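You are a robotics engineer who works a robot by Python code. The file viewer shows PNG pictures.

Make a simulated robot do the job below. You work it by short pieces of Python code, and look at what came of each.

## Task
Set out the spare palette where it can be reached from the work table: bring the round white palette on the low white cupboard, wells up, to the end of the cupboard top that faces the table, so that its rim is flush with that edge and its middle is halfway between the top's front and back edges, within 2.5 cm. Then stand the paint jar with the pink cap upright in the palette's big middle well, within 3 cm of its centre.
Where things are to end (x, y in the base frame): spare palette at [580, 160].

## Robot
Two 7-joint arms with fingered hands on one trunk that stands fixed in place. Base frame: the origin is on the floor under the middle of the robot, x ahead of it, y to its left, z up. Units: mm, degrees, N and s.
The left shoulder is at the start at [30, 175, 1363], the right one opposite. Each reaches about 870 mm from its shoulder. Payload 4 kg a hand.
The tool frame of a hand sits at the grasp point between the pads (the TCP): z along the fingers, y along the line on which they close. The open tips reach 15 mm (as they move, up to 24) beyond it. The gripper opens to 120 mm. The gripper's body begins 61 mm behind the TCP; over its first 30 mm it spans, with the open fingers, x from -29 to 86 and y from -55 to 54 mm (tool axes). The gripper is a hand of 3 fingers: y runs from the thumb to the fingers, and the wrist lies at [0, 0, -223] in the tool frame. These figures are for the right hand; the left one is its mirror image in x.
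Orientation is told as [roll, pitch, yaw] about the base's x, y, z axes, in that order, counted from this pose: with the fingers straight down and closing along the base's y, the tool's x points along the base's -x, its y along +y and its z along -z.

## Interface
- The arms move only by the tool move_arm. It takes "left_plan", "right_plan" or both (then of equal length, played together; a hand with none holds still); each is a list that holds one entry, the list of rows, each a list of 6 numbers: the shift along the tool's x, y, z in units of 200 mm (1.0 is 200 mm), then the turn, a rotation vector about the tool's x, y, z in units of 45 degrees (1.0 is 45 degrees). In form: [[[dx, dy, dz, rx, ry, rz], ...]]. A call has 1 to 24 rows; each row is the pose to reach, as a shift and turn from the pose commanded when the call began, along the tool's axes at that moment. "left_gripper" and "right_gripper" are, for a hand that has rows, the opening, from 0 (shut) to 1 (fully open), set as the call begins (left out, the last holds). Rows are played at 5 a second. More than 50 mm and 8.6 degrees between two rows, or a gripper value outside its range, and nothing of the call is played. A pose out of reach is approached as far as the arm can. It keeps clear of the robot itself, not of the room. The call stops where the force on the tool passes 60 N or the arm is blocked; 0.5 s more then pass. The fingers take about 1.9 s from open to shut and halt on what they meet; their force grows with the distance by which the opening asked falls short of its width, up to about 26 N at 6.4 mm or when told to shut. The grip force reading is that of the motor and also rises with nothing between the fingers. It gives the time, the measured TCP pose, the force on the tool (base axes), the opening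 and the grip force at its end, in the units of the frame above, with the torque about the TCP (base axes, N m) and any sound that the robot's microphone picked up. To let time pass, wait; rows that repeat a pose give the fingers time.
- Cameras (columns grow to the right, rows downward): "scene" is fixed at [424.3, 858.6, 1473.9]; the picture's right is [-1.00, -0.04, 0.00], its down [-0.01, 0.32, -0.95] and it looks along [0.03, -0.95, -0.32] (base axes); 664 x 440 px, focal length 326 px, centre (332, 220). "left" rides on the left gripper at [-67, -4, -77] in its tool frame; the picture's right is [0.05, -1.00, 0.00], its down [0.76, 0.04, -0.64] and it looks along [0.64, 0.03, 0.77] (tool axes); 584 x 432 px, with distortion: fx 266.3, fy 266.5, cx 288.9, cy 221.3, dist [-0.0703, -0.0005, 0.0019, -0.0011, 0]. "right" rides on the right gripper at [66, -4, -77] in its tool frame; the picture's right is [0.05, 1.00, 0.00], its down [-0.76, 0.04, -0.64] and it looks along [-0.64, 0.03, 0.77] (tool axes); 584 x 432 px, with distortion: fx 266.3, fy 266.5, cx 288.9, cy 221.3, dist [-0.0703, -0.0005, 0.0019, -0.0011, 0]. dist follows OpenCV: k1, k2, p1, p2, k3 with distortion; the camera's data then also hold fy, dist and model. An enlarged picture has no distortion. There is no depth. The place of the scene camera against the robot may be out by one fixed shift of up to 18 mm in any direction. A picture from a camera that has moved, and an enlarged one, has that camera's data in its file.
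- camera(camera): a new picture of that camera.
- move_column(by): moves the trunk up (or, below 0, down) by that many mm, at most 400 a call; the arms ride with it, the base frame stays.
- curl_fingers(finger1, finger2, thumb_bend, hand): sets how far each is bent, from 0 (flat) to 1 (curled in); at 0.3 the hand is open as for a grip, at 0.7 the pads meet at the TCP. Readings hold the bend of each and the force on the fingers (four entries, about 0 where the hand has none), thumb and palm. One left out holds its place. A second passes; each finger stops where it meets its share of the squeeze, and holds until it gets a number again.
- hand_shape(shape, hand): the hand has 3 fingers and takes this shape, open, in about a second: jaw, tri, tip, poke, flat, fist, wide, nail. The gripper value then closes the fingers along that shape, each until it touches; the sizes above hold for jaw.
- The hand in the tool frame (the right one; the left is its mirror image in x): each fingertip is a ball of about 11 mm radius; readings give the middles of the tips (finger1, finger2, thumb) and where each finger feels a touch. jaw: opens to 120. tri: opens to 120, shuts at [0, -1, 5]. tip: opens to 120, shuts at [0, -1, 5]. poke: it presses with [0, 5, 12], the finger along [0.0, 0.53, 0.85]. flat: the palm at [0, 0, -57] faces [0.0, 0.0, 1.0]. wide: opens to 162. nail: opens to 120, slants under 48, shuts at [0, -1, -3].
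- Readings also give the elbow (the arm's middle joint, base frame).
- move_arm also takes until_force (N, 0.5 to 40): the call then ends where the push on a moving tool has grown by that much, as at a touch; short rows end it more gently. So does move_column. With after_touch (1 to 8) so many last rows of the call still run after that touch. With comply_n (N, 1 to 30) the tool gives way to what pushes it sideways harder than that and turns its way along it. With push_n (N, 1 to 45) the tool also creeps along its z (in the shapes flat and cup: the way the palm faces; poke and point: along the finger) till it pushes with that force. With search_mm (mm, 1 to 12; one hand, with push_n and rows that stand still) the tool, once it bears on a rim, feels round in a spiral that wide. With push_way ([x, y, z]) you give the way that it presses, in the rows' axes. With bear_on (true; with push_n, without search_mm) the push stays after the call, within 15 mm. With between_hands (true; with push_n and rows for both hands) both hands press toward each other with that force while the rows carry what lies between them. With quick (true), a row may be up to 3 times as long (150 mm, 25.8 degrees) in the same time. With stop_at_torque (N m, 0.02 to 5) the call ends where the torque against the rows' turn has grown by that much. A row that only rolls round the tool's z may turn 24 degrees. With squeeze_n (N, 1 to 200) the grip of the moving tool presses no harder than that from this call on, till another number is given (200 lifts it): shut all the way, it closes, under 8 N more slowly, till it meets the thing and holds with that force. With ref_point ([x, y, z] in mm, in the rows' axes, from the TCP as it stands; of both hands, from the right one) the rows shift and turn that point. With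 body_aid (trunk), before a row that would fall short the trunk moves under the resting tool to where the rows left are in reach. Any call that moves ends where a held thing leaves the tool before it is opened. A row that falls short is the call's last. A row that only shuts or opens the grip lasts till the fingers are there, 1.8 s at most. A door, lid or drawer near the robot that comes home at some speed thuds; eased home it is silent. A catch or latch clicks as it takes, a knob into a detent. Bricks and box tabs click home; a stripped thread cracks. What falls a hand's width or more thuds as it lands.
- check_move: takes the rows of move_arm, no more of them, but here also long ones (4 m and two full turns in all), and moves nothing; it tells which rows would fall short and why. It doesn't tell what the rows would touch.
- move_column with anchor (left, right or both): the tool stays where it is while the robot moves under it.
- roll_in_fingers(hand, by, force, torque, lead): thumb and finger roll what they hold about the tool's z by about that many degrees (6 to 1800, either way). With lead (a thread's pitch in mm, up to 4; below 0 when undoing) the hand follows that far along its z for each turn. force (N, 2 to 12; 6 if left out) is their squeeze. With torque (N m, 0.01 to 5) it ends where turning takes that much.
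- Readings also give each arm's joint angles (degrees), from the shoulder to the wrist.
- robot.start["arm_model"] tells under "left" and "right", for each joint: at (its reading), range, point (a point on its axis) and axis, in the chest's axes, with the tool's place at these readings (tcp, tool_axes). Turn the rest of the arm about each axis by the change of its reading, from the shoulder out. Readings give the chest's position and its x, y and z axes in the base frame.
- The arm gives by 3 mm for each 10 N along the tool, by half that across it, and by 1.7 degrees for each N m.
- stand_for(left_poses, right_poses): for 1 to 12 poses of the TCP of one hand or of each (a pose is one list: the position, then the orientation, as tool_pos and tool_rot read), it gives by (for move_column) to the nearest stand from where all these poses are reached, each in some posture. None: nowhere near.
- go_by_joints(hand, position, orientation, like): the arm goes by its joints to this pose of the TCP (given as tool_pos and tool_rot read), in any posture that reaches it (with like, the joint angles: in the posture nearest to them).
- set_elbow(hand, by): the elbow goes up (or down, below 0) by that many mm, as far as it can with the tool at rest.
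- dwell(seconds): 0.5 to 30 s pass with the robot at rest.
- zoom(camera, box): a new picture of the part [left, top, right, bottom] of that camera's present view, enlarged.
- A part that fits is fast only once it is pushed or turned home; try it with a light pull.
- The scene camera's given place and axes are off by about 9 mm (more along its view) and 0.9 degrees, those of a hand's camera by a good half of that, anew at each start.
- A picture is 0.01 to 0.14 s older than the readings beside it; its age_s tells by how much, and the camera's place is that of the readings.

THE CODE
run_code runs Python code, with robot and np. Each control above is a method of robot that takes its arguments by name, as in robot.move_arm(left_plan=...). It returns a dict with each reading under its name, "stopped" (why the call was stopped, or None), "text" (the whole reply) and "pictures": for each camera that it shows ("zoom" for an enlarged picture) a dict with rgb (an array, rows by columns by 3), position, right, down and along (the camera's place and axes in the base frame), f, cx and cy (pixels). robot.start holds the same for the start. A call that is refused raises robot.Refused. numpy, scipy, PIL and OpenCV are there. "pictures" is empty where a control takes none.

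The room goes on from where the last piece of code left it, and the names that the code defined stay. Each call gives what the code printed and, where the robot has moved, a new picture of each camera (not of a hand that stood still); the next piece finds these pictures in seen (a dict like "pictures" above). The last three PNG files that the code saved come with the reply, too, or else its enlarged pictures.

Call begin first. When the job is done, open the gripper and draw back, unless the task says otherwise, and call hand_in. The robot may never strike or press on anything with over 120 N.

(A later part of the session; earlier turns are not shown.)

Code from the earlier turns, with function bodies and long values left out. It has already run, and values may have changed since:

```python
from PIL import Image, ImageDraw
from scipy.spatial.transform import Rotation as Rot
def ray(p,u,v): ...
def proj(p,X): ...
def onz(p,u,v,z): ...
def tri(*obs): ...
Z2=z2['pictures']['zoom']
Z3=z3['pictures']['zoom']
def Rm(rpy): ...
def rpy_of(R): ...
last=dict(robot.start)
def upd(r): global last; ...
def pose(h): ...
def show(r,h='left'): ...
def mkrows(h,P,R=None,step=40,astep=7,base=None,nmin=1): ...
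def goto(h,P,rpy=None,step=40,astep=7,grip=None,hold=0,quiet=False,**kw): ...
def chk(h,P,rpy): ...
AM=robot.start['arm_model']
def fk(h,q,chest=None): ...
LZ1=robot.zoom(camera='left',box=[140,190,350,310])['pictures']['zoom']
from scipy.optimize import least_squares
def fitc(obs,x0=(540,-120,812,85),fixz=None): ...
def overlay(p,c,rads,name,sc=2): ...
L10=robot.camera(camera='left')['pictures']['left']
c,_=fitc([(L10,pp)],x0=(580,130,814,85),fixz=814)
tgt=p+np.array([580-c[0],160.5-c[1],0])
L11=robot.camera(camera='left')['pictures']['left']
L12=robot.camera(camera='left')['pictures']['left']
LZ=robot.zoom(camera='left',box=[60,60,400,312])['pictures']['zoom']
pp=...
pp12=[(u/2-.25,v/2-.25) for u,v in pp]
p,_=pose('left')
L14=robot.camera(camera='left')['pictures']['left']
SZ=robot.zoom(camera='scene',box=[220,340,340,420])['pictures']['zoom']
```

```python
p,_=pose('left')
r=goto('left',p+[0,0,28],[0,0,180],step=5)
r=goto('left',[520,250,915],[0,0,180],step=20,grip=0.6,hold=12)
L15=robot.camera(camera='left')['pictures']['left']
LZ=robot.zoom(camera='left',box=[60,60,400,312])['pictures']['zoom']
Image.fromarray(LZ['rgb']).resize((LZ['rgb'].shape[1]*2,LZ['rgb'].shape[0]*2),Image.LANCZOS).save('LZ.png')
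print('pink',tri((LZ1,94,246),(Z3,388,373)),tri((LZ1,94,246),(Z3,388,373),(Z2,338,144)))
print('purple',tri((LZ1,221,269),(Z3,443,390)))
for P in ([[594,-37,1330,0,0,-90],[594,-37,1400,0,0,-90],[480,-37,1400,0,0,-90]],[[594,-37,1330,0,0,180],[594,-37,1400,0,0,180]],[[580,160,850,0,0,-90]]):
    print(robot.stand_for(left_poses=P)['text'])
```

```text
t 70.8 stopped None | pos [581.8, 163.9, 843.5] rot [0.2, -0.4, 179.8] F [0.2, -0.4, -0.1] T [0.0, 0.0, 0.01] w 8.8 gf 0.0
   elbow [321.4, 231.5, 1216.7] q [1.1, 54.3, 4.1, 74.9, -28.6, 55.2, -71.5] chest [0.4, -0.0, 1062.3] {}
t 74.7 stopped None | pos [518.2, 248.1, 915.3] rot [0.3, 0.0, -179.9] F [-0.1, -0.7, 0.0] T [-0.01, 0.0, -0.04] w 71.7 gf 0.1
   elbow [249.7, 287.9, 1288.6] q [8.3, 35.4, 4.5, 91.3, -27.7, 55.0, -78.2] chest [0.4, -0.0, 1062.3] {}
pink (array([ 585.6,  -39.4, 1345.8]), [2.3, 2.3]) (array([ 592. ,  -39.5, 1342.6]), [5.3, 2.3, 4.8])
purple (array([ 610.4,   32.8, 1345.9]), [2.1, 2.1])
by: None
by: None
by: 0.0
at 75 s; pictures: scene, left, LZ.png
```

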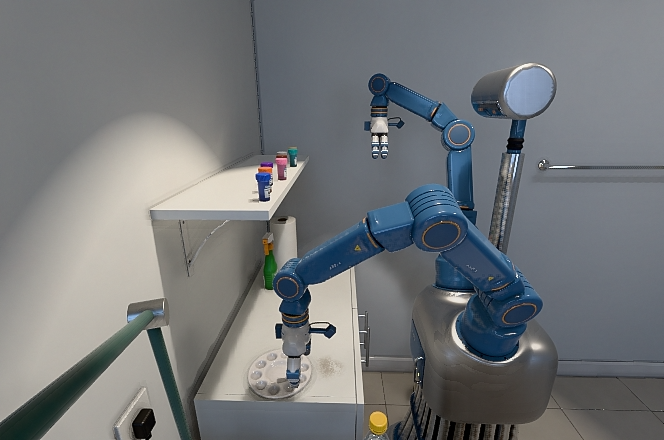

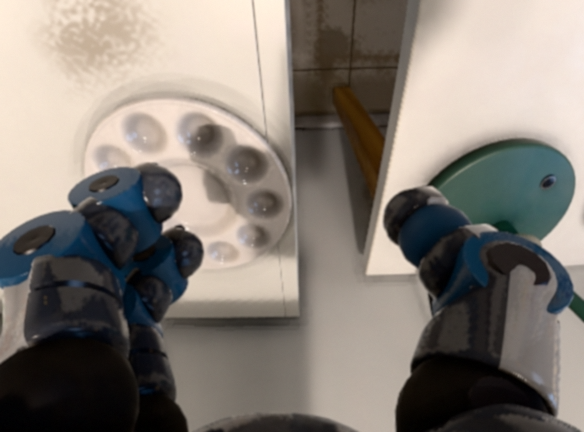

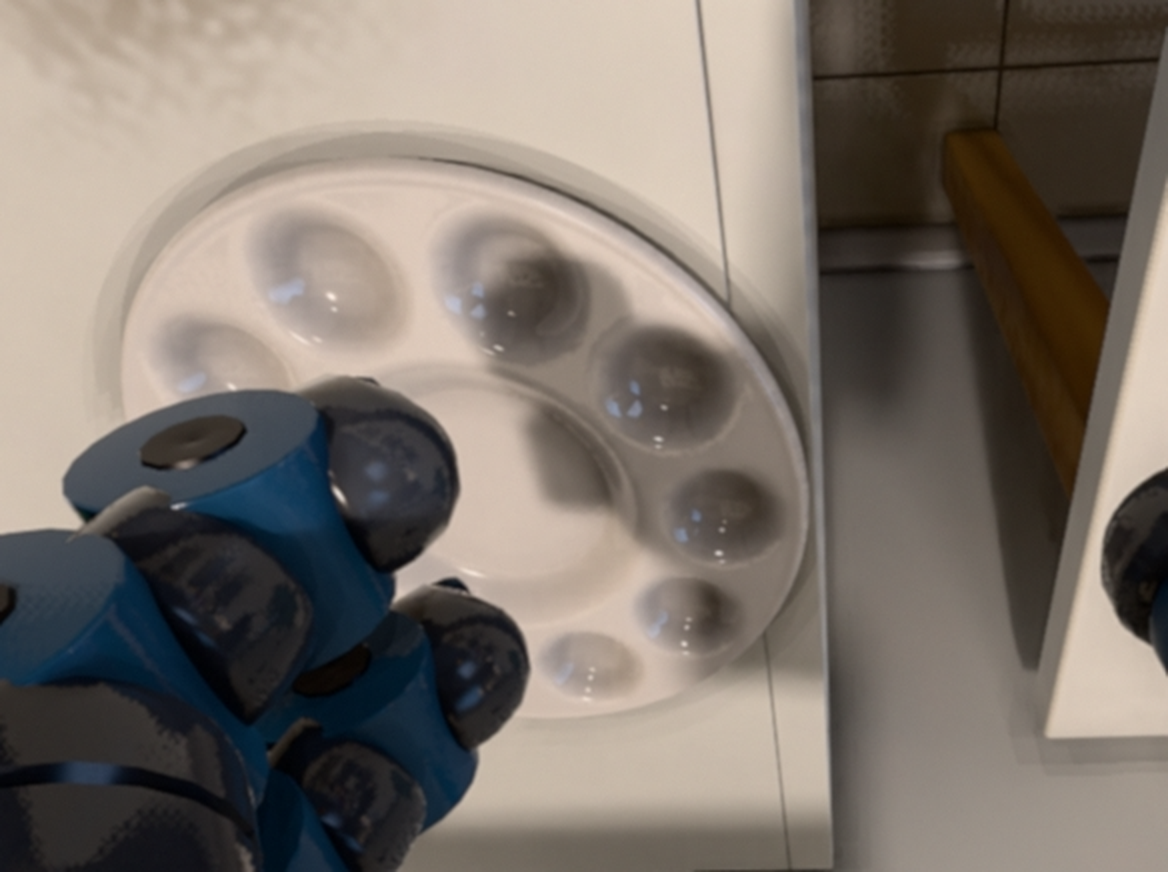

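```python
def Rt(yawdir,tilt,spin):
    # lean tool z toward the horizontal direction yawdir by tilt; spin = yaw of the unleaned pose
    ax=np.array([np.sin(np.radians(yawdir)),-np.cos(np.radians(yawdir)),0])
    return Rot.from_rotvec(ax*np.radians(tilt)).as_matrix()@Rm([0,0,spin])
print(Rt(0,20,180)[:,2].round(2).tolist())
for tilt in (0,5,10,15,20,30):
  for yd,sp in ((0,180),(-20,160)):
    o=list(rpy_of(Rt(yd,tilt,sp)))
    out=[robot.stand_for(left_poses=[[588,-39,z]+o for z in zz])['by'] for zz in ([1332],[1332,1370],[1332,1400])]
    print(tilt,yd,out)
def ik(h,P,R,chest,n=30):
    rng=np.array(AM[h]['range']); sols=[]
    rs=np.random.RandomState(0)
    for i in range(n):
        q0=np.array(last[h+'_joint angles'])+rs.randn(7)*(0 if i==0 else 25); q0=np.clip(q0,rng[:,0]+1,rng[:,1]-1)
        def res(q):
            pts,Rq=fk(h,q,chest); return np.r_[pts[-1]-P,Rot.from_matrix(Rq.T@R).as_rotvec(degrees=True)*3]
        s=least_squares(res,q0,bounds=(rng[:,0],rng[:,1]))
        sols.append((round(np.linalg.norm(s.fun),1),s.x))
    return sorted(sols,key=lambda a:a[0])
for e,q in ik('left',np.array([588,-39,1332]),Rm([0,0,180]),[0,0,1460],4): print(e,q)
```

```text
[0.34, 0.0, -0.94]
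0 0 [400.0, 400.0, None]
0 -20 [400.0, 400.0, None]
5 0 [400.0, 400.0, 400.0]
5 -20 [400.0, 400.0, 400.0]
10 0 [400.0, 400.0, 400.0]
10 -20 [400.0, 400.0, 400.0]
15 0 [400.0, 400.0, 400.0]
15 -20 [400.0, 400.0, 400.0]
20 0 [400.0, 400.0, 400.0]
20 -20 [400.0, 400.0, 400.0]
30 0 [400.0, 400.0, 400.0]
30 -20 [300.0, 400.0, 400.0]
0.0 [-21.8  63.3   2.   52.8 -21.1  73.2 -59.4]
0.0 [-22.5  63.3   0.5  52.8 -19.8  73.  -59.9]
0.0 [-25.3  63.4  -6.1  52.8 -13.8  72.2 -62.7]
0.4 [-28.9  63.8 -14.7  53.1  -5.8  71.4 -66.3]
at 75 s; pictures: scene
```

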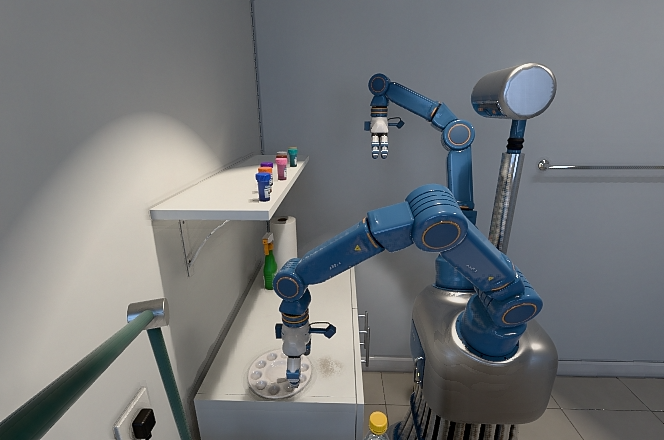

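```python
r=goto('left',[390,130,1000],[0,0,-180],step=30)
r=goto('left',[390,100,1020],[0,0,-90],step=30)
r=upd(robot.move_column(by=400)); show(r)
chk('left',[588,-39,1378],[0,0,-90])
```

```text
t 76.6 stopped None | pos [390.6, 130.3, 998.2] rot [-0.6, 0.6, -179.9] F [0.2, 0.4, -0.1] T [0.01, 0.02, 0.02] w 71.7 gf 0.1
   elbow [148.8, 263.9, 1363.4] q [-7.2, 15.1, 9.3, 117.4, -27.0, 56.4, -56.8] chest [0.4, -0.0, 1062.2] {}
t 79.8 stopped None | pos [391.2, 100.2, 1020.8] rot [-0.4, -0.5, -90.0] F [1.0, -0.6, -0.1] T [-0.02, -0.01, -0.02] w 71.7 gf 0.1
   elbow [146.6, 243.3, 1368.8] q [-20.6, 15.4, -0.9, 113.7, -20.9, 59.7, 31.8] chest [0.4, -0.0, 1062.3] {}
t 85.0 stopped None | pos [390.3, 100.3, 1420.6] rot [-0.4, -0.4, -90.1] F [-0.5, 0.6, -0.2] T [0.0, 0.01, 0.01] w 71.7 gf 0.0
   elbow [146.1, 240.1, 1766.8] q [-20.7, 15.4, -0.9, 113.5, -21.0, 60.1, 31.8] chest [0.2, -0.6, 1460.1] {}
every row is in reach
left fingertips at the last pose, as now bent (base frame): [[634.0, -53.0, 1374.0], [634.0, -23.0, 1374.0], [540.0, -38.0, 1376.0]]
at 85 s; pictures: scene, right, left
```

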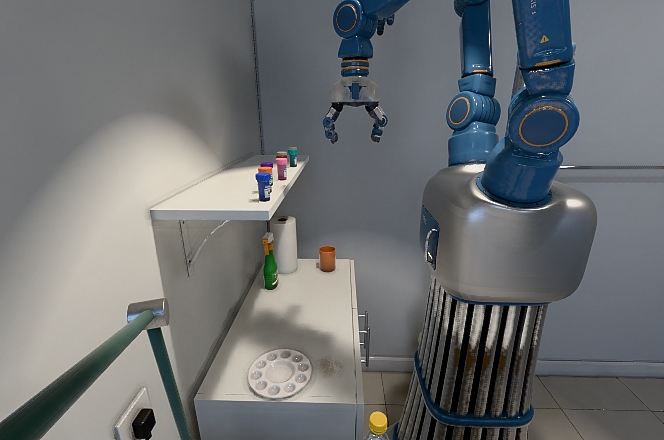

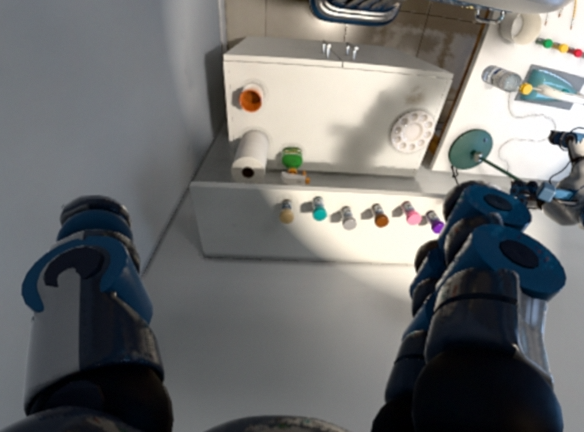

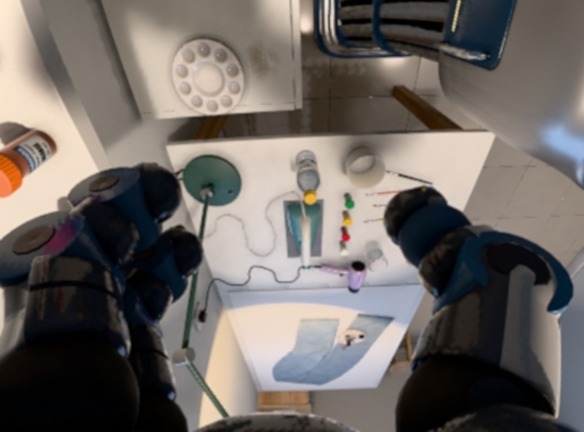

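```python
r=goto('left',[560,-75,1410],[0,0,-90],step=25,hold=3)
J1=robot.camera(camera='left')['pictures']['left']
overlay(J1,(588,-39),[(17.5,1345)],'J1.png')
r=goto('left',[587,-40,1380],[0,0,-90],step=10,hold=3)
J2=robot.camera(camera='left')['pictures']['left']
overlay(J2,(588,-39),[(17.5,1345)],'J2.png')
SZ=robot.zoom(camera='scene',box=[225,115,335,195])['pictures']['zoom']
Image.fromarray(SZ['rgb']).save('SZ.png')
```

```text
t 87.6 stopped None | pos [559.7, -76.2, 1412.2] rot [-0.2, -0.3, -90.0] F [-0.3, 0.3, -0.4] T [-0.01, 0.01, 0.02] w 71.7 gf 0.0
   elbow [296.2, 89.0, 1644.6] q [-28.4, 58.9, 1.5, 49.7, -18.6, 82.0, 33.6] chest [-0.8, 0.2, 1461.7] {}
t 89.5 stopped None | pos [588.7, -37.1, 1377.8] rot [0.5, 0.3, -90.0] F [0.2, 0.6, -0.8] T [0.02, 0.03, 0.01] w 71.7 gf 0.0
   elbow [312.9, 105.8, 1626.1] q [-23.9, 61.1, 0.5, 48.9, -19.4, 78.9, 29.3] chest [-0.0, 0.0, 1462.2] {}
at 90 s; pictures: scene, left, J1.png, J2.png, SZ.png
```

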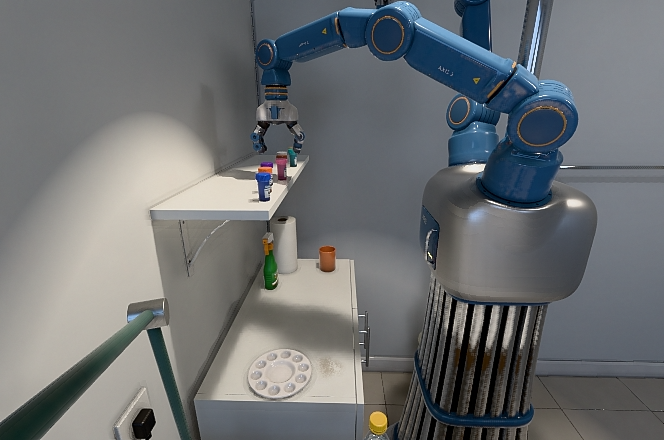

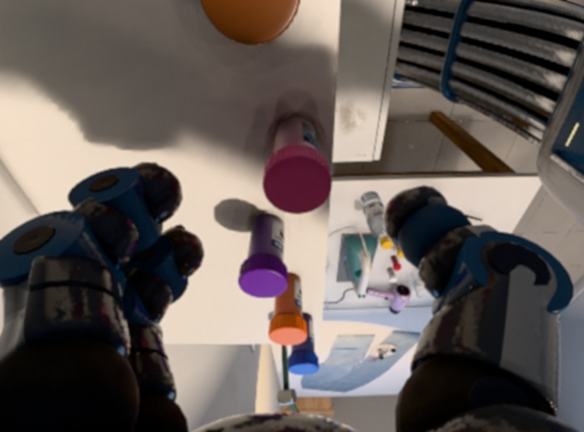

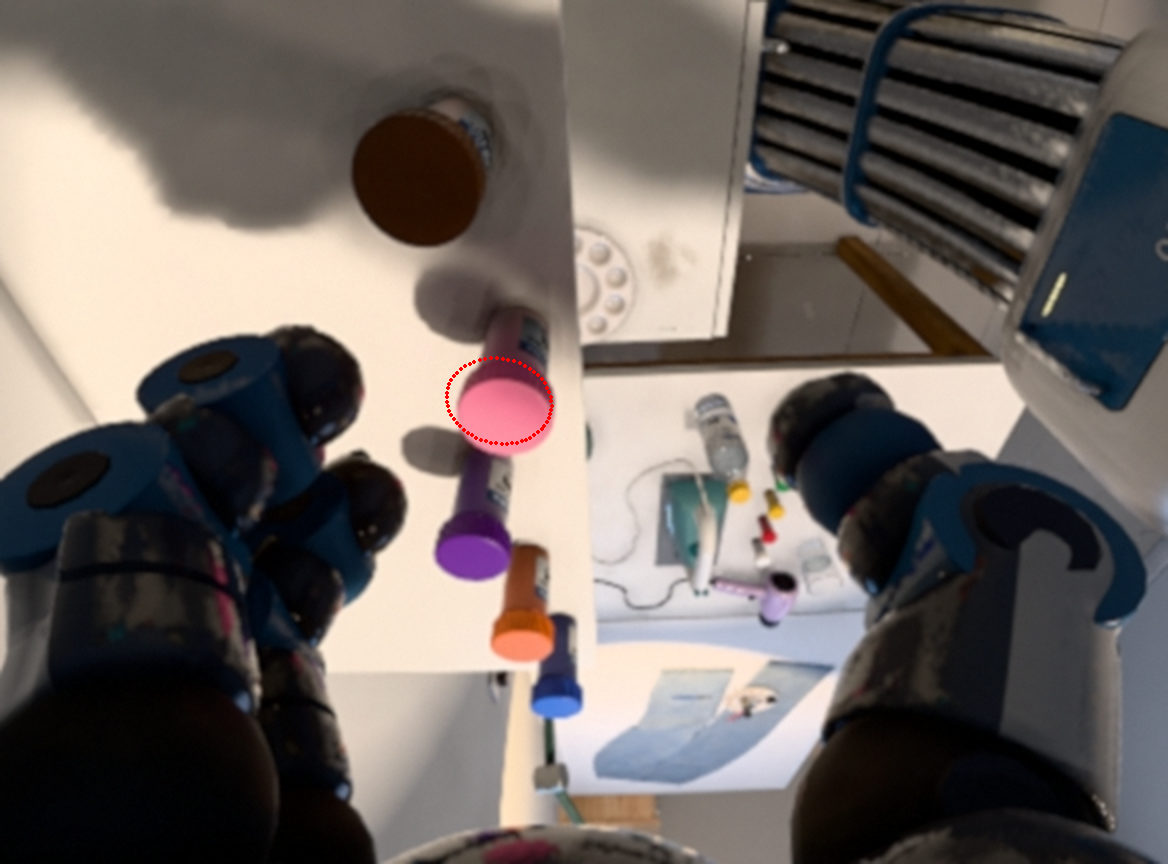

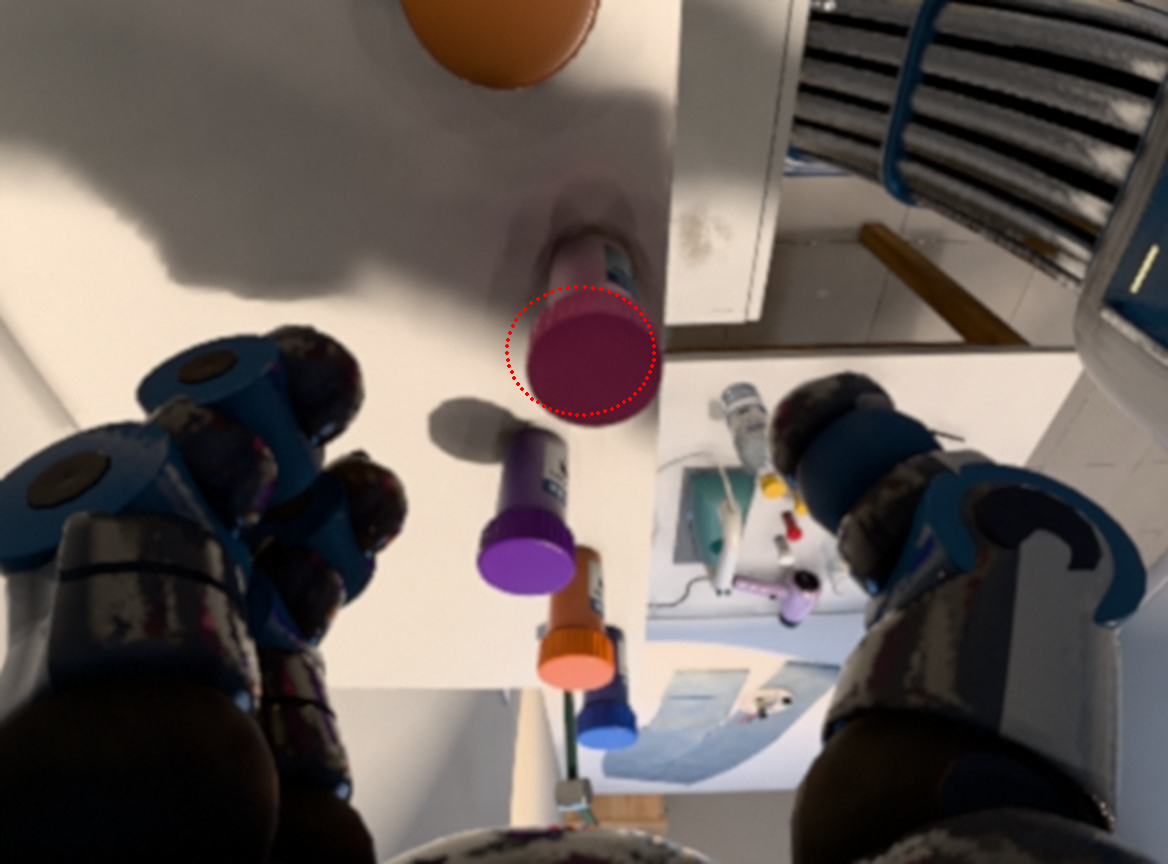

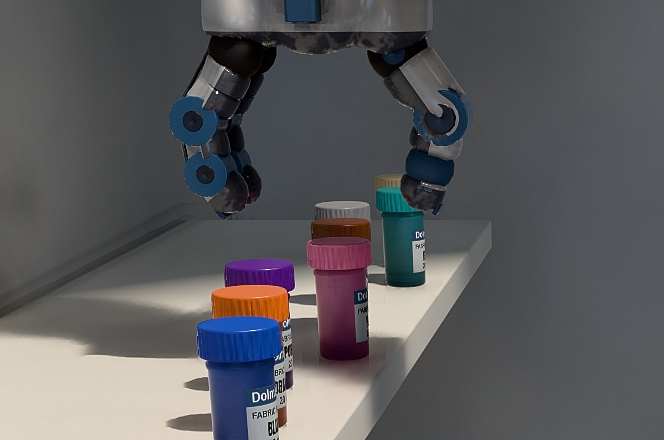

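```python
print(tri((J1,506/2-.25,416/2-.25),(J2,594/2-.25,367/2-.25)))
print(tri((J1,506/2-.25,416/2-.25),(J2,594/2-.25,367/2-.25),(LZ1,94,246)))
a=[(459,412),(475,386),(506,378),(540,390),(553,416),(540,443),(506,454),(472,441)]
b=[(528,365),(548,324),(594,310),(642,328),(660,367),(640,410),(594,425),(547,407)]
f=lambda l:[(u/2-.25,v/2-.25) for u,v in l]
print(fitc([(J1,f(a)),(J2,f(b))],x0=(586,-36,1345,16)))
def ony(p,u,v,y):
    o,d=ray(p,u,v); return o+d*(y-o[1])/d[1]
for n,uv in dict(captop=(338,242),capL=(306,252),capR=(371,252),capbot=(339,264),bodyL=(318,320),bodyR=(369,320),bot=(344,354),thumbtip=(430,212),ftip=(226,218)).items(): print(n,ony(SZ,*uv,-40))
```

```text
(array([ 584.6,  -40.8, 1354.1]), [0.5, 0.5])
(array([ 584.3,  -37.1, 1347. ]), [2.2, 0.6, 2.7])
(array([ 584.7,  -39.7, 1354. ,   15.1]), np.float64(0.38087844882922645))
captop [ 597.   -40.  1345.4]
capL [ 613.4  -40.  1340.4]
capR [ 580.5  -40.  1340.5]
capbot [ 597.   -40.  1334.4]
bodyL [ 609.2  -40.  1306. ]
bodyR [ 583.1  -40.  1306.2]
bot [ 596.7  -40.  1288.6]
thumbtip [ 550.1  -40.  1360.5]
ftip [ 652.8  -40.  1357.1]
at 90 s; pictures: none, as the robot has not moved
```

```python
r=goto('left',[582,-37.5,1365],[0,0,-90],step=5,hold=2,grip=0.52)
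r=goto('left',[582,-37.5,1328],[0,0,-90],step=4,hold=2,until_force=3)
print(r['left_fingertips'])
J3=robot.camera(camera='left')['pictures']['left']
overlay(J3,(584.3,-37.3),[(16,1347)],'J3.png')
SZ=robot.zoom(camera='scene',box=[225,115,335,195])['pictures']['zoom']
Image.fromarray(SZ['rgb']).save('SZ.png')
```

```text
t 90.7 stopped None | pos [580.7, -38.2, 1366.3] rot [-0.2, 0.1, -90.1] F [0.0, 0.8, 0.0] T [-0.02, -0.03, 0.01] w 61.4 gf 0.0
   elbow [312.6, 107.8, 1627.0] q [-23.8, 60.2, 0.5, 53.0, -19.4, 76.3, 30.2] chest [0.2, 0.0, 1462.2] {}
t 93.3 stopped None | pos [582.5, -36.1, 1327.9] rot [-0.2, 0.1, -90.1] F [-0.2, 0.3, 0.8] T [0.0, -0.02, -0.03] w 61.9 gf 0.0
   elbow [316.6, 102.6, 1617.2] q [-22.7, 62.2, 0.0, 55.8, -19.7, 71.3, 30.6] chest [0.2, 0.0, 1462.2] {}
[[-13.7, 41.4, 5.0], [14.8, 41.3, 5.1], [0.2, -43.1, 3.3]]
at 93 s; pictures: scene, left, J3.png, SZ.png
```

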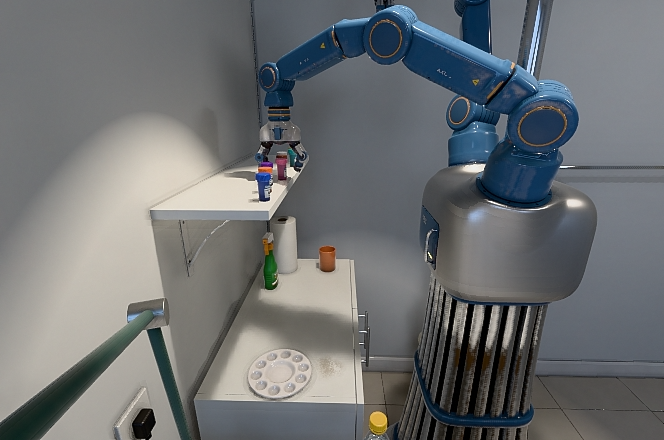

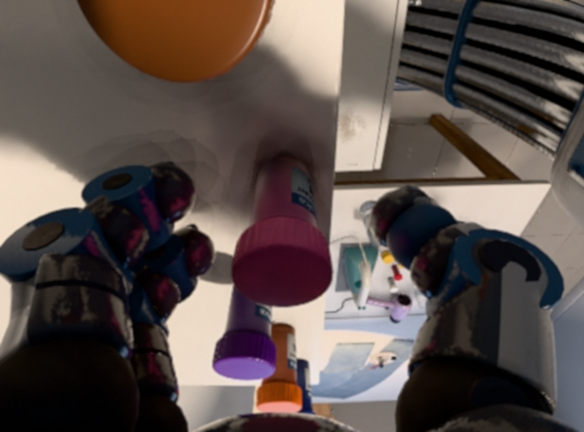

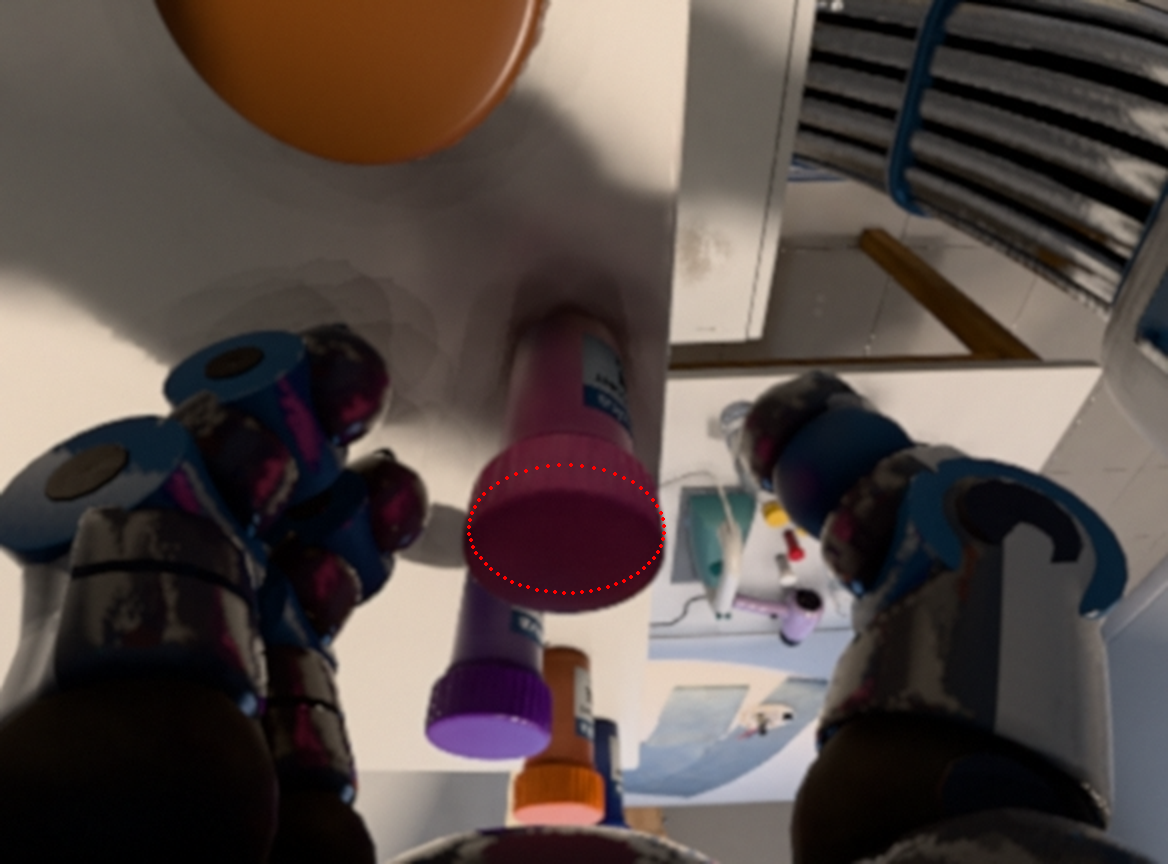

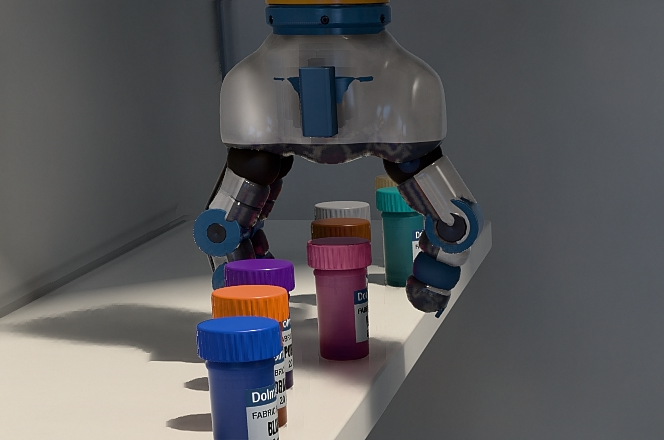

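```python
c3=[(467,545),(495,503),(565,488),(635,508),(662,552),(635,595),(568,611),(495,592)]
print(fitc([(J1,f(a)),(J2,f(b)),(J3,f(c3))],x0=(586,-36,1345,16)))
print(fitc([(J2,f(b)),(J3,f(c3))],x0=(586,-36,1345,16)))
for z in (1346,1349,1352): print(z,fitc([(J3,f(c3))],x0=(586,-36,1345,16),fixz=z))
```

```text
(array([ 584.7,  -38.6, 1352.4,   15.3]), np.float64(0.3926057033568699))
(array([ 584.6,  -39.2, 1352.7,   15.2]), np.float64(0.30742183302211223))
1346 (array([ 585. ,  -30.5, -121.2,   17.1]), np.float64(0.23297627171320706))
1349 (array([ 584.7,  -34.4, 1345.2,   16.2]), np.float64(0.2209257748564157))
1352 (array([ 584.4,  -38.2, 1342.5,   15.3]), np.float64(0.20887527806404457))
at 93 s; pictures: none, as the robot has not moved
```

```python
r=goto('left',[582.3,-37.5,1329],[0,0,-90],step=4,hold=2)
r=upd(robot.move_arm(left_plan=[[[0]*6]*16],left_gripper=0.0,squeeze_n=9)); show(r)
r=upd(robot.dwell(seconds=1.0))
print(r['text'])
SZ=robot.zoom(camera='scene',box=[225,115,335,195])['pictures']['zoom']
```

```text
t 94.0 stopped None | pos [581.9, -38.7, 1328.8] rot [0.3, 0.0, -89.6] F [0.0, -0.7, 0.5] T [-0.06, 0.0, 0.02] w 61.9 gf 0.1
   elbow [312.8, 104.7, 1619.4] q [-22.9, 61.6, -0.1, 57.0, -19.6, 70.2, 31.2] chest [-0.0, 0.0, 1462.2] {}
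t 99.2 stopped None | pos [582.1, -38.6, 1328.9] rot [0.3, 0.0, -89.6] F [0.3, -0.3, -0.2] T [0.05, -0.01, -0.02] w 13.5 gf 6.0
   elbow [312.8, 104.7, 1619.4] q [-22.9, 61.6, -0.1, 57.0, -19.6, 70.3, 31.2] chest [0.2, 0.0, 1462.2] {}
time: 100.2
left_tool_pos: [582.1, -38.6, 1328.9]
left_tool_rot: [0.3, 0.0, -89.6]
left_wrist_force: [0.1, 0.2, 1.1]
left_mean force: [0.0, -0.14, -0.17]
left_wrist_torque: [0.02, 0.03, -0.03]
left_grip_width: 13.5
left_finger_force: 6.0
left_shape: jaw
left_bend: [0.73, 0.65, 0.65]
left_finger forces: [2.1, 5.9, 0.0, 0.1, 5.3, 0.0]
left_fingertips: [[-14.9, 14.1, 3.6], [16.3, 18.9, 5.0], [0.7, -17.4, 2.9]]
left_touch: [[-8.2, 9.7, 3.5], [9.9, 13.2, 3.7], [1.7, -8.0, 2.8]]
left_joint angles: [-22.9, 61.6, -0.1, 57.0, -19.6, 70.3, 31.2]
left_elbow: [312.8, 104.7, 1619.4]
right_tool_pos: [290.1, -339.7, 1729.1]
right_tool_rot: [0.0, 0.0, -0.1]
right_wrist_force: [0.3, -0.2, -0.3]
right_mean force: [-0.25, 0.37, 0.13]
right_wrist_torque: [0.02, -0.02, 0.01]
right_grip_width: 120.0
right_finger_force: 0.1
right_shape: jaw
right_bend: [0.3, 0.3, 0.3]
right_finger forces: [0.1, 0.0, 0.1, 0.0, 0.0, 0.0]
right_fingertips: [[14.8, 70.4, 5.1], [-14.6, 70.5, 5.5], [0.2, -71.7, 3.0]]
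right_joint angles: [63.3, -8.6, 52.7, 64.9, -14.3, 115.9, -107.4]
right_elbow: [43.7, -251.1, 1786.9]
trunk travel left (down, up): [-525.0, 15.0]
chest position: [0.2, 0.0, 1462.2]
chest axes: [[1.0, 0.0, -0.0004], [0.0, 1.0, 0.0], [0.0004, 0.0, 1.0]]
at 100 s; pictures: scene, left, 138_zoom.png
```

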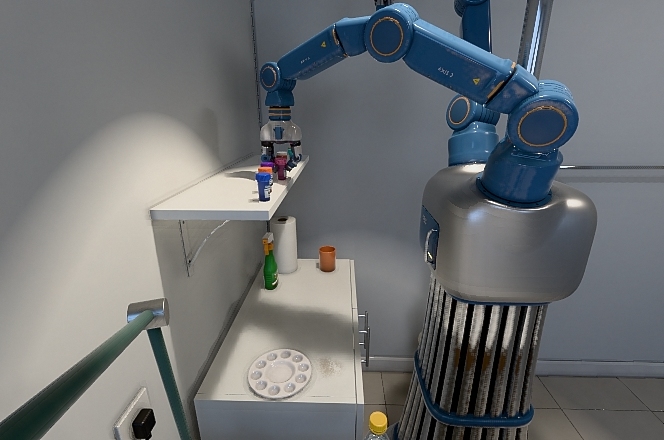

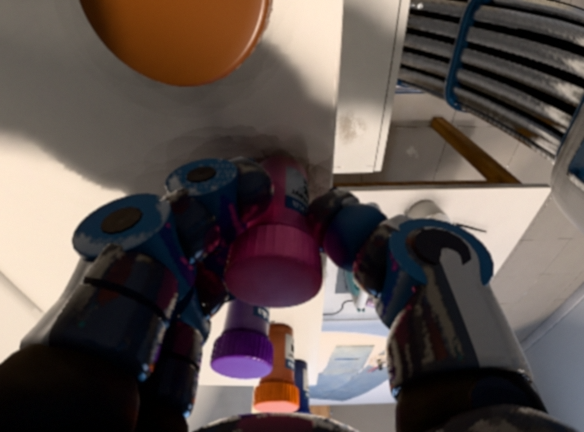

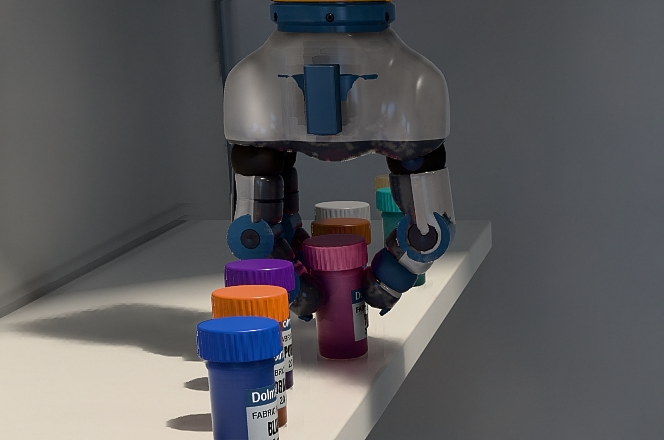

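```python
r=goto('left',[582,-38.5,1356],[0,0,-90],step=4,hold=3)
print(r['left_finger forces'],r['left_fingertips'],r.get('left_touch'),r.get('left_mean force'))
SZ=robot.zoom(camera='scene',box=[225,115,335,195])['pictures']['zoom']
```

```text
t 102.3 stopped None | pos [582.4, -38.5, 1356.2] rot [-0.3, -0.3, -90.2] F [-0.1, 0.6, 0.3] T [0.0, -0.02, 0.0] w 13.6 gf 6.1
   elbow [315.9, 107.0, 1626.0] q [-23.4, 60.7, 0.3, 53.6, -19.1, 74.9, 29.9] chest [0.2, 0.0, 1462.2] {}
[2.2, 5.8, 0.0, 0.1, 5.2, 0.0] [[-14.9, 14.1, 3.6], [16.3, 18.9, 5.0], [0.7, -17.4, 2.9]] [[-8.0, 8.9, 4.3], [9.4, 13.0, 3.9], [1.7, -7.9, 2.5]] [0.14, 0.15, -0.84]
at 102 s; pictures: scene, left, 141_zoom.png
```

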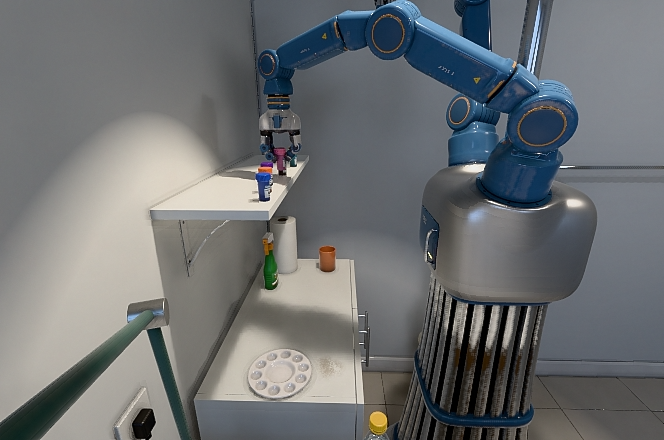

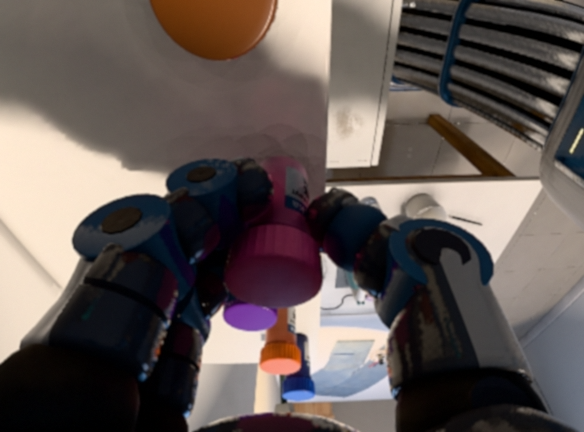

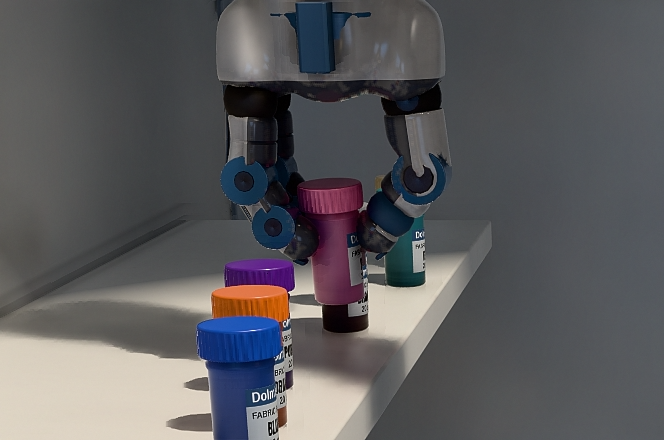

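```python
r=goto('left',[480,-35,1368],[0,0,-90],step=12)
r=goto('left',[410,130,1368],[0,0,-90],step=15)
r=upd(robot.move_column(by=-400)); show(r)
print(r['left_finger forces'],r.get('left_touch'))
chk('left',[577,160,880],[0,0,-90])
```

```text
t 104.5 stopped None | pos [479.5, -36.2, 1366.1] rot [0.0, 0.2, -89.9] F [0.1, 0.0, 0.2] T [0.02, -0.01, 0.0] w 12.3 gf 6.5
   elbow [252.6, 134.2, 1709.8] q [-28.9, 42.9, -0.6, 87.5, -19.9, 61.0, 40.0] chest [-0.3, 0.2, 1462.2] {}
t 107.6 stopped None | pos [409.5, 131.2, 1369.7] rot [0.0, 0.0, -89.9] F [-0.6, 0.1, -0.6] T [0.0, 0.04, 0.0] w 12.3 gf 6.4
   elbow [170.7, 240.0, 1756.8] q [-17.3, 20.0, -5.2, 115.3, -23.1, 51.5, 28.0] chest [-0.2, 0.4, 1462.2] {}
t 112.8 stopped None | pos [409.3, 131.8, 971.0] rot [0.0, 0.0, -89.9] F [0.3, -0.3, -0.5] T [-0.01, -0.01, 0.0] w 12.5 gf 6.8
   elbow [174.9, 241.5, 1359.2] q [-16.2, 20.3, -4.0, 115.3, -23.7, 51.3, 28.5] chest [0.3, -0.5, 1064.3] {}
[1.5, 5.8, 0.0, 0.0, 5.0, 0.0] [[-6.9, 9.0, 4.6], [9.9, 13.3, 5.3], [2.3, -9.1, 3.6]]
every row is in reach
left fingertips at the last pose, as now bent (base frame): [[593.0, 143.0, 875.0], [596.0, 174.0, 874.0], [559.0, 158.0, 876.0]]
at 113 s; pictures: scene, right, left
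```

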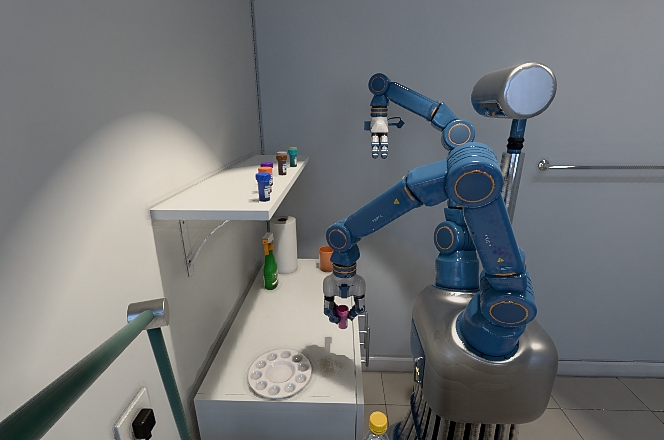

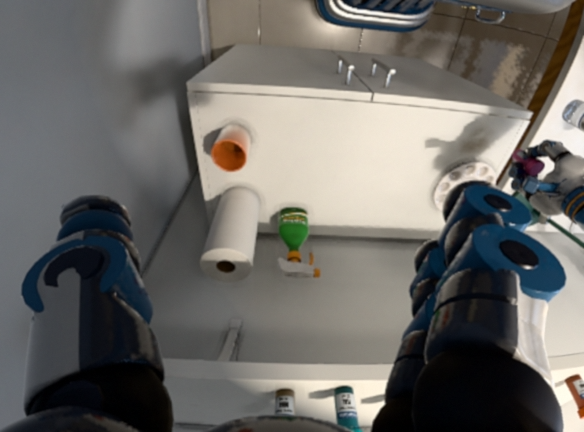

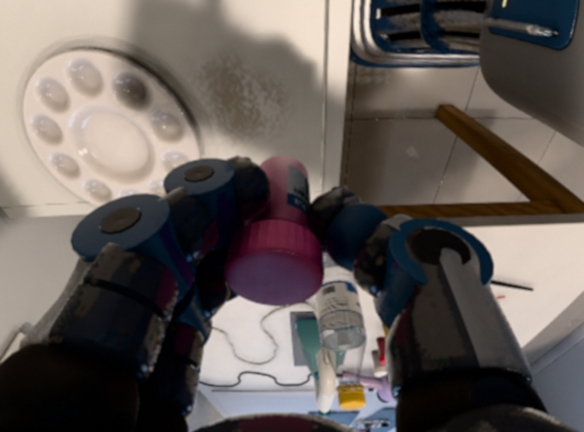

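```python
r=goto('left',[577,160,890],[0,0,-90],step=12,hold=2)
K1=robot.camera(camera='left')['pictures']['left']
overlay(K1,(580,161),[(85,814),(28,802)],'K1.png')
SZ=robot.zoom(camera='scene',box=[220,325,340,405])['pictures']['zoom']
Image.fromarray(SZ['rgb']).save('SZ.png')
print(r['left_finger forces'],r.get('left_touch'))
```

```text
t 116.5 stopped None | pos [578.0, 160.1, 888.8] rot [-0.1, 0.0, -89.9] F [0.5, 0.4, -0.4] T [0.0, -0.01, -0.01] w 12.5 gf 6.2
   elbow [307.1, 219.5, 1249.6] q [-5.4, 49.9, -3.7, 75.5, -20.6, 57.5, 14.7] chest [0.2, -0.5, 1064.2] {}
[1.6, 5.9, 0.1, 0.0, 5.6, 0.0] [[-6.9, 10.7, 5.5], [9.9, 11.7, 4.0], [2.1, -8.7, 2.6]]
at 117 s; pictures: scene, left, K1.png, SZ.png
```

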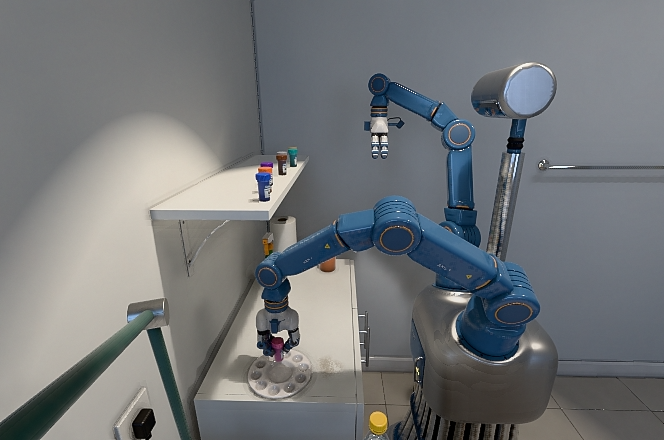

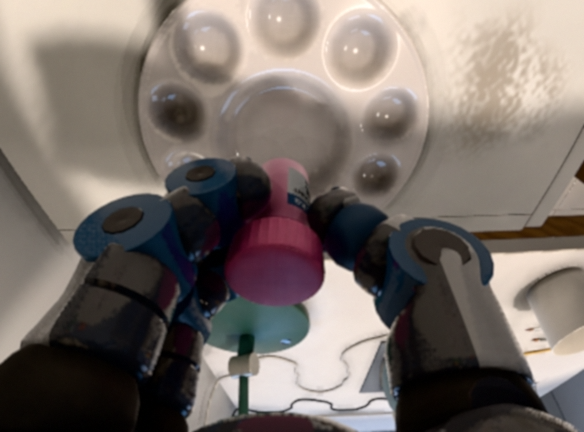

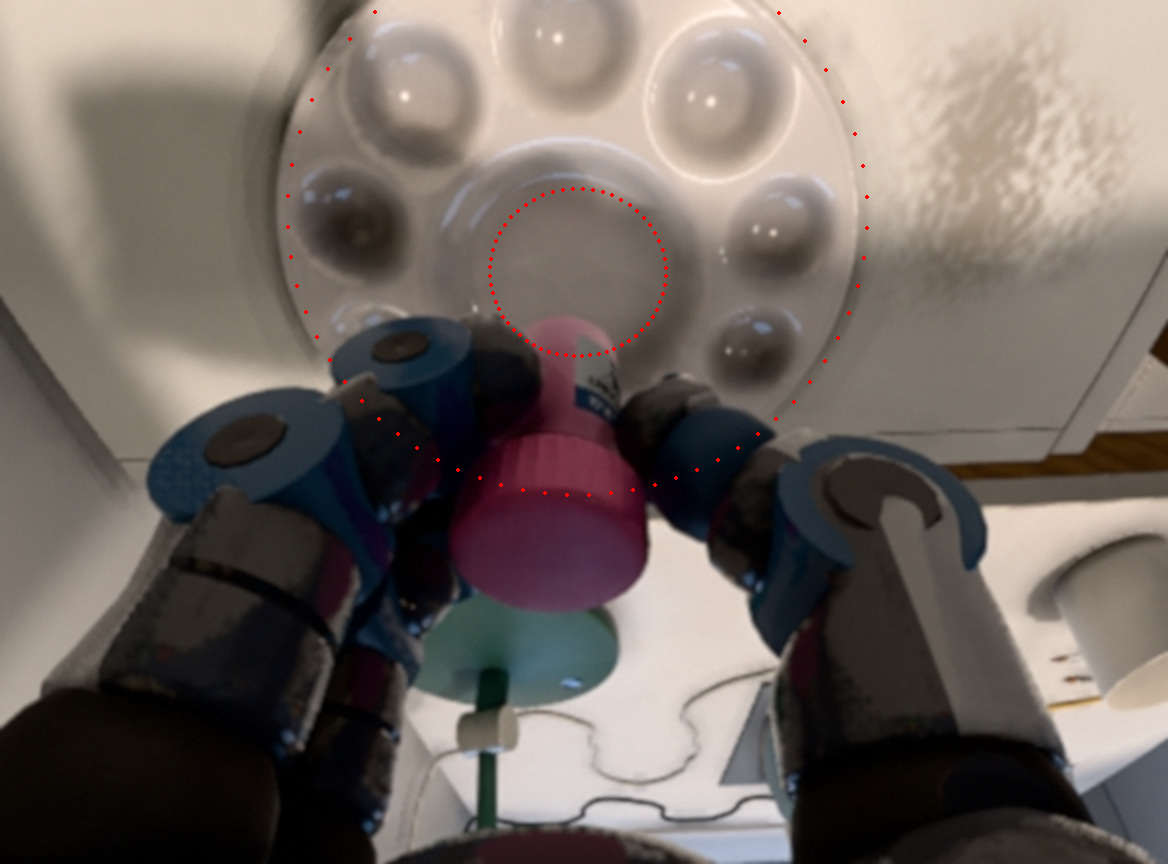

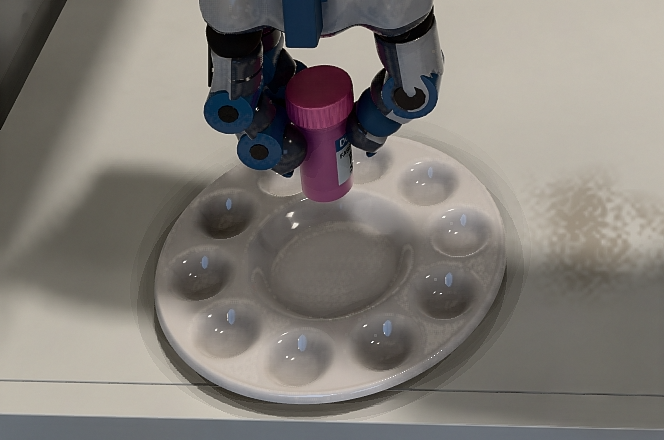

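```python
r=goto('left',[579,159,856],[0,0,-90],step=6,hold=2)
r=goto('left',[579,159,828],[0,0,-90],step=1.4,until_force=2)
r=upd(robot.dwell(seconds=0.8)); show(r)
print(r['left_finger forces'],r.get('left_touch'),r.get('left_mean force'))
SZ=robot.zoom(camera='scene',box=[220,325,340,405])['pictures']['zoom']
```

```text
t 118.2 stopped None | pos [580.1, 158.4, 855.8] rot [-0.1, 0.0, -89.9] F [-0.1, 1.4, 0.1] T [-0.03, 0.0, -0.02] w 12.5 gf 6.0
   elbow [317.7, 213.3, 1231.2] q [-4.7, 53.1, -4.2, 75.7, -20.9, 53.9, 15.1] chest [0.4, -0.5, 1064.2] {}
t 121.6 stopped stopped in row 14 (left hand): the force on the tool changed by as much as was asked; the commanded pose now lies on the row's line, as far along as the tool got | pos [578.5, 157.4, 838.7] rot [0.4, 0.0, -90.2] F [1.0, 0.2, -0.1] T [-0.01, 0.02, -0.01] w 12.9 gf 7.2
   elbow [322.3, 213.9, 1227.6] q [-4.4, 54.4, -4.5, 76.4, -21.3, 51.6, 15.1] chest [0.3, -0.5, 1064.2] {}
t 122.4 stopped None | pos [578.6, 157.4, 838.7] rot [0.4, 0.0, -90.2] F [-0.4, 0.4, 1.2] T [0.0, 0.0, 0.04] w 13.0 gf 6.5
   elbow [322.3, 213.9, 1227.6] q [-4.4, 54.4, -4.5, 76.4, -21.3, 51.6, 15.1] chest [0.4, -0.5, 1064.2] {}
[2.2, 6.0, 0.0, 0.0, 6.4, 0.0] [[-7.2, 10.1, 5.1], [9.9, 12.2, 4.3], [2.5, -9.3, 2.7]] [-0.23, 0.09, -0.31]
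at 122 s; pictures: scene, left, 155_zoom.png
```

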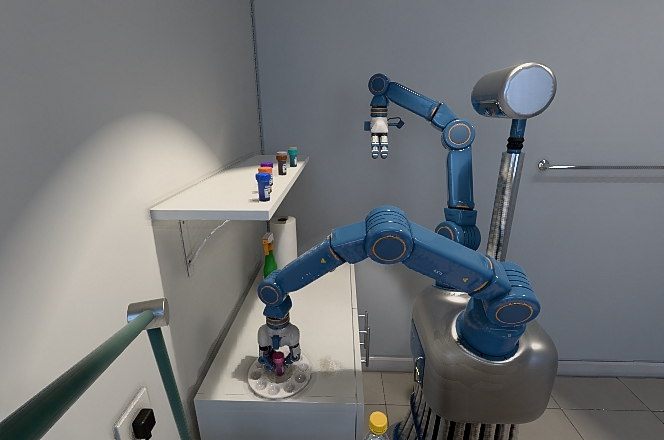

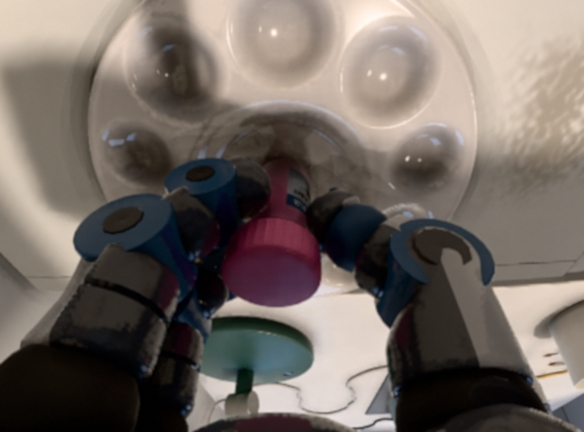

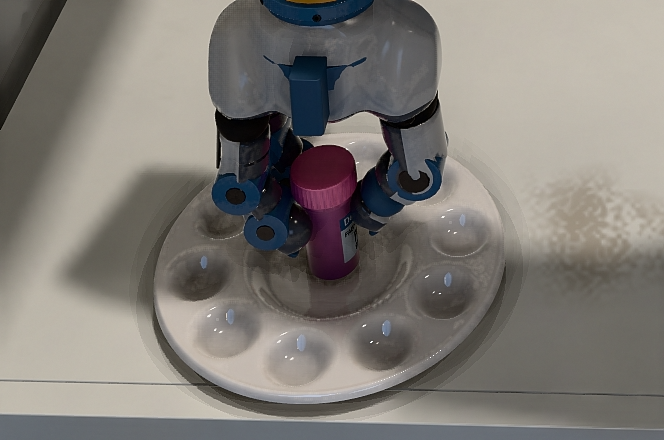

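```python
r=upd(robot.move_arm(left_plan=[[[0]*6]*8],left_gripper=0.25)); show(r)
r=upd(robot.move_arm(left_plan=[[[0]*6]*10],left_gripper=0.55)); show(r)
print(r['left_finger forces'],r['left_fingertips'],r.get('left_touch'))
SZ=robot.zoom(camera='scene',box=[220,325,340,405])['pictures']['zoom']
```

```text
t 124.9 stopped None | pos [577.6, 157.0, 840.0] rot [0.4, 0.0, -90.2] F [-0.2, 0.4, -0.4] T [0.0, 0.0, -0.03] w 30.8 gf 0.0
   elbow [322.3, 213.9, 1227.6] q [-4.4, 54.3, -4.5, 76.7, -21.3, 51.4, 15.2] chest [0.4, -0.5, 1064.2] {}
t 127.7 stopped None | pos [577.6, 157.0, 840.0] rot [0.4, 0.0, -90.2] F [0.0, -1.1, 0.7] T [0.03, 0.01, 0.0] w 65.3 gf 0.1
   elbow [322.3, 213.9, 1227.6] q [-4.4, 54.3, -4.5, 76.7, -21.3, 51.4, 15.2] chest [0.4, -0.5, 1064.2] {}
[0.0, 0.1, 0.0, 0.0, 0.0, 0.1] [[-15.8, 42.9, 5.8], [15.6, 42.7, 5.2], [0.3, -44.7, 2.4]] None
at 128 s; pictures: scene, left, 159_zoom.png
```

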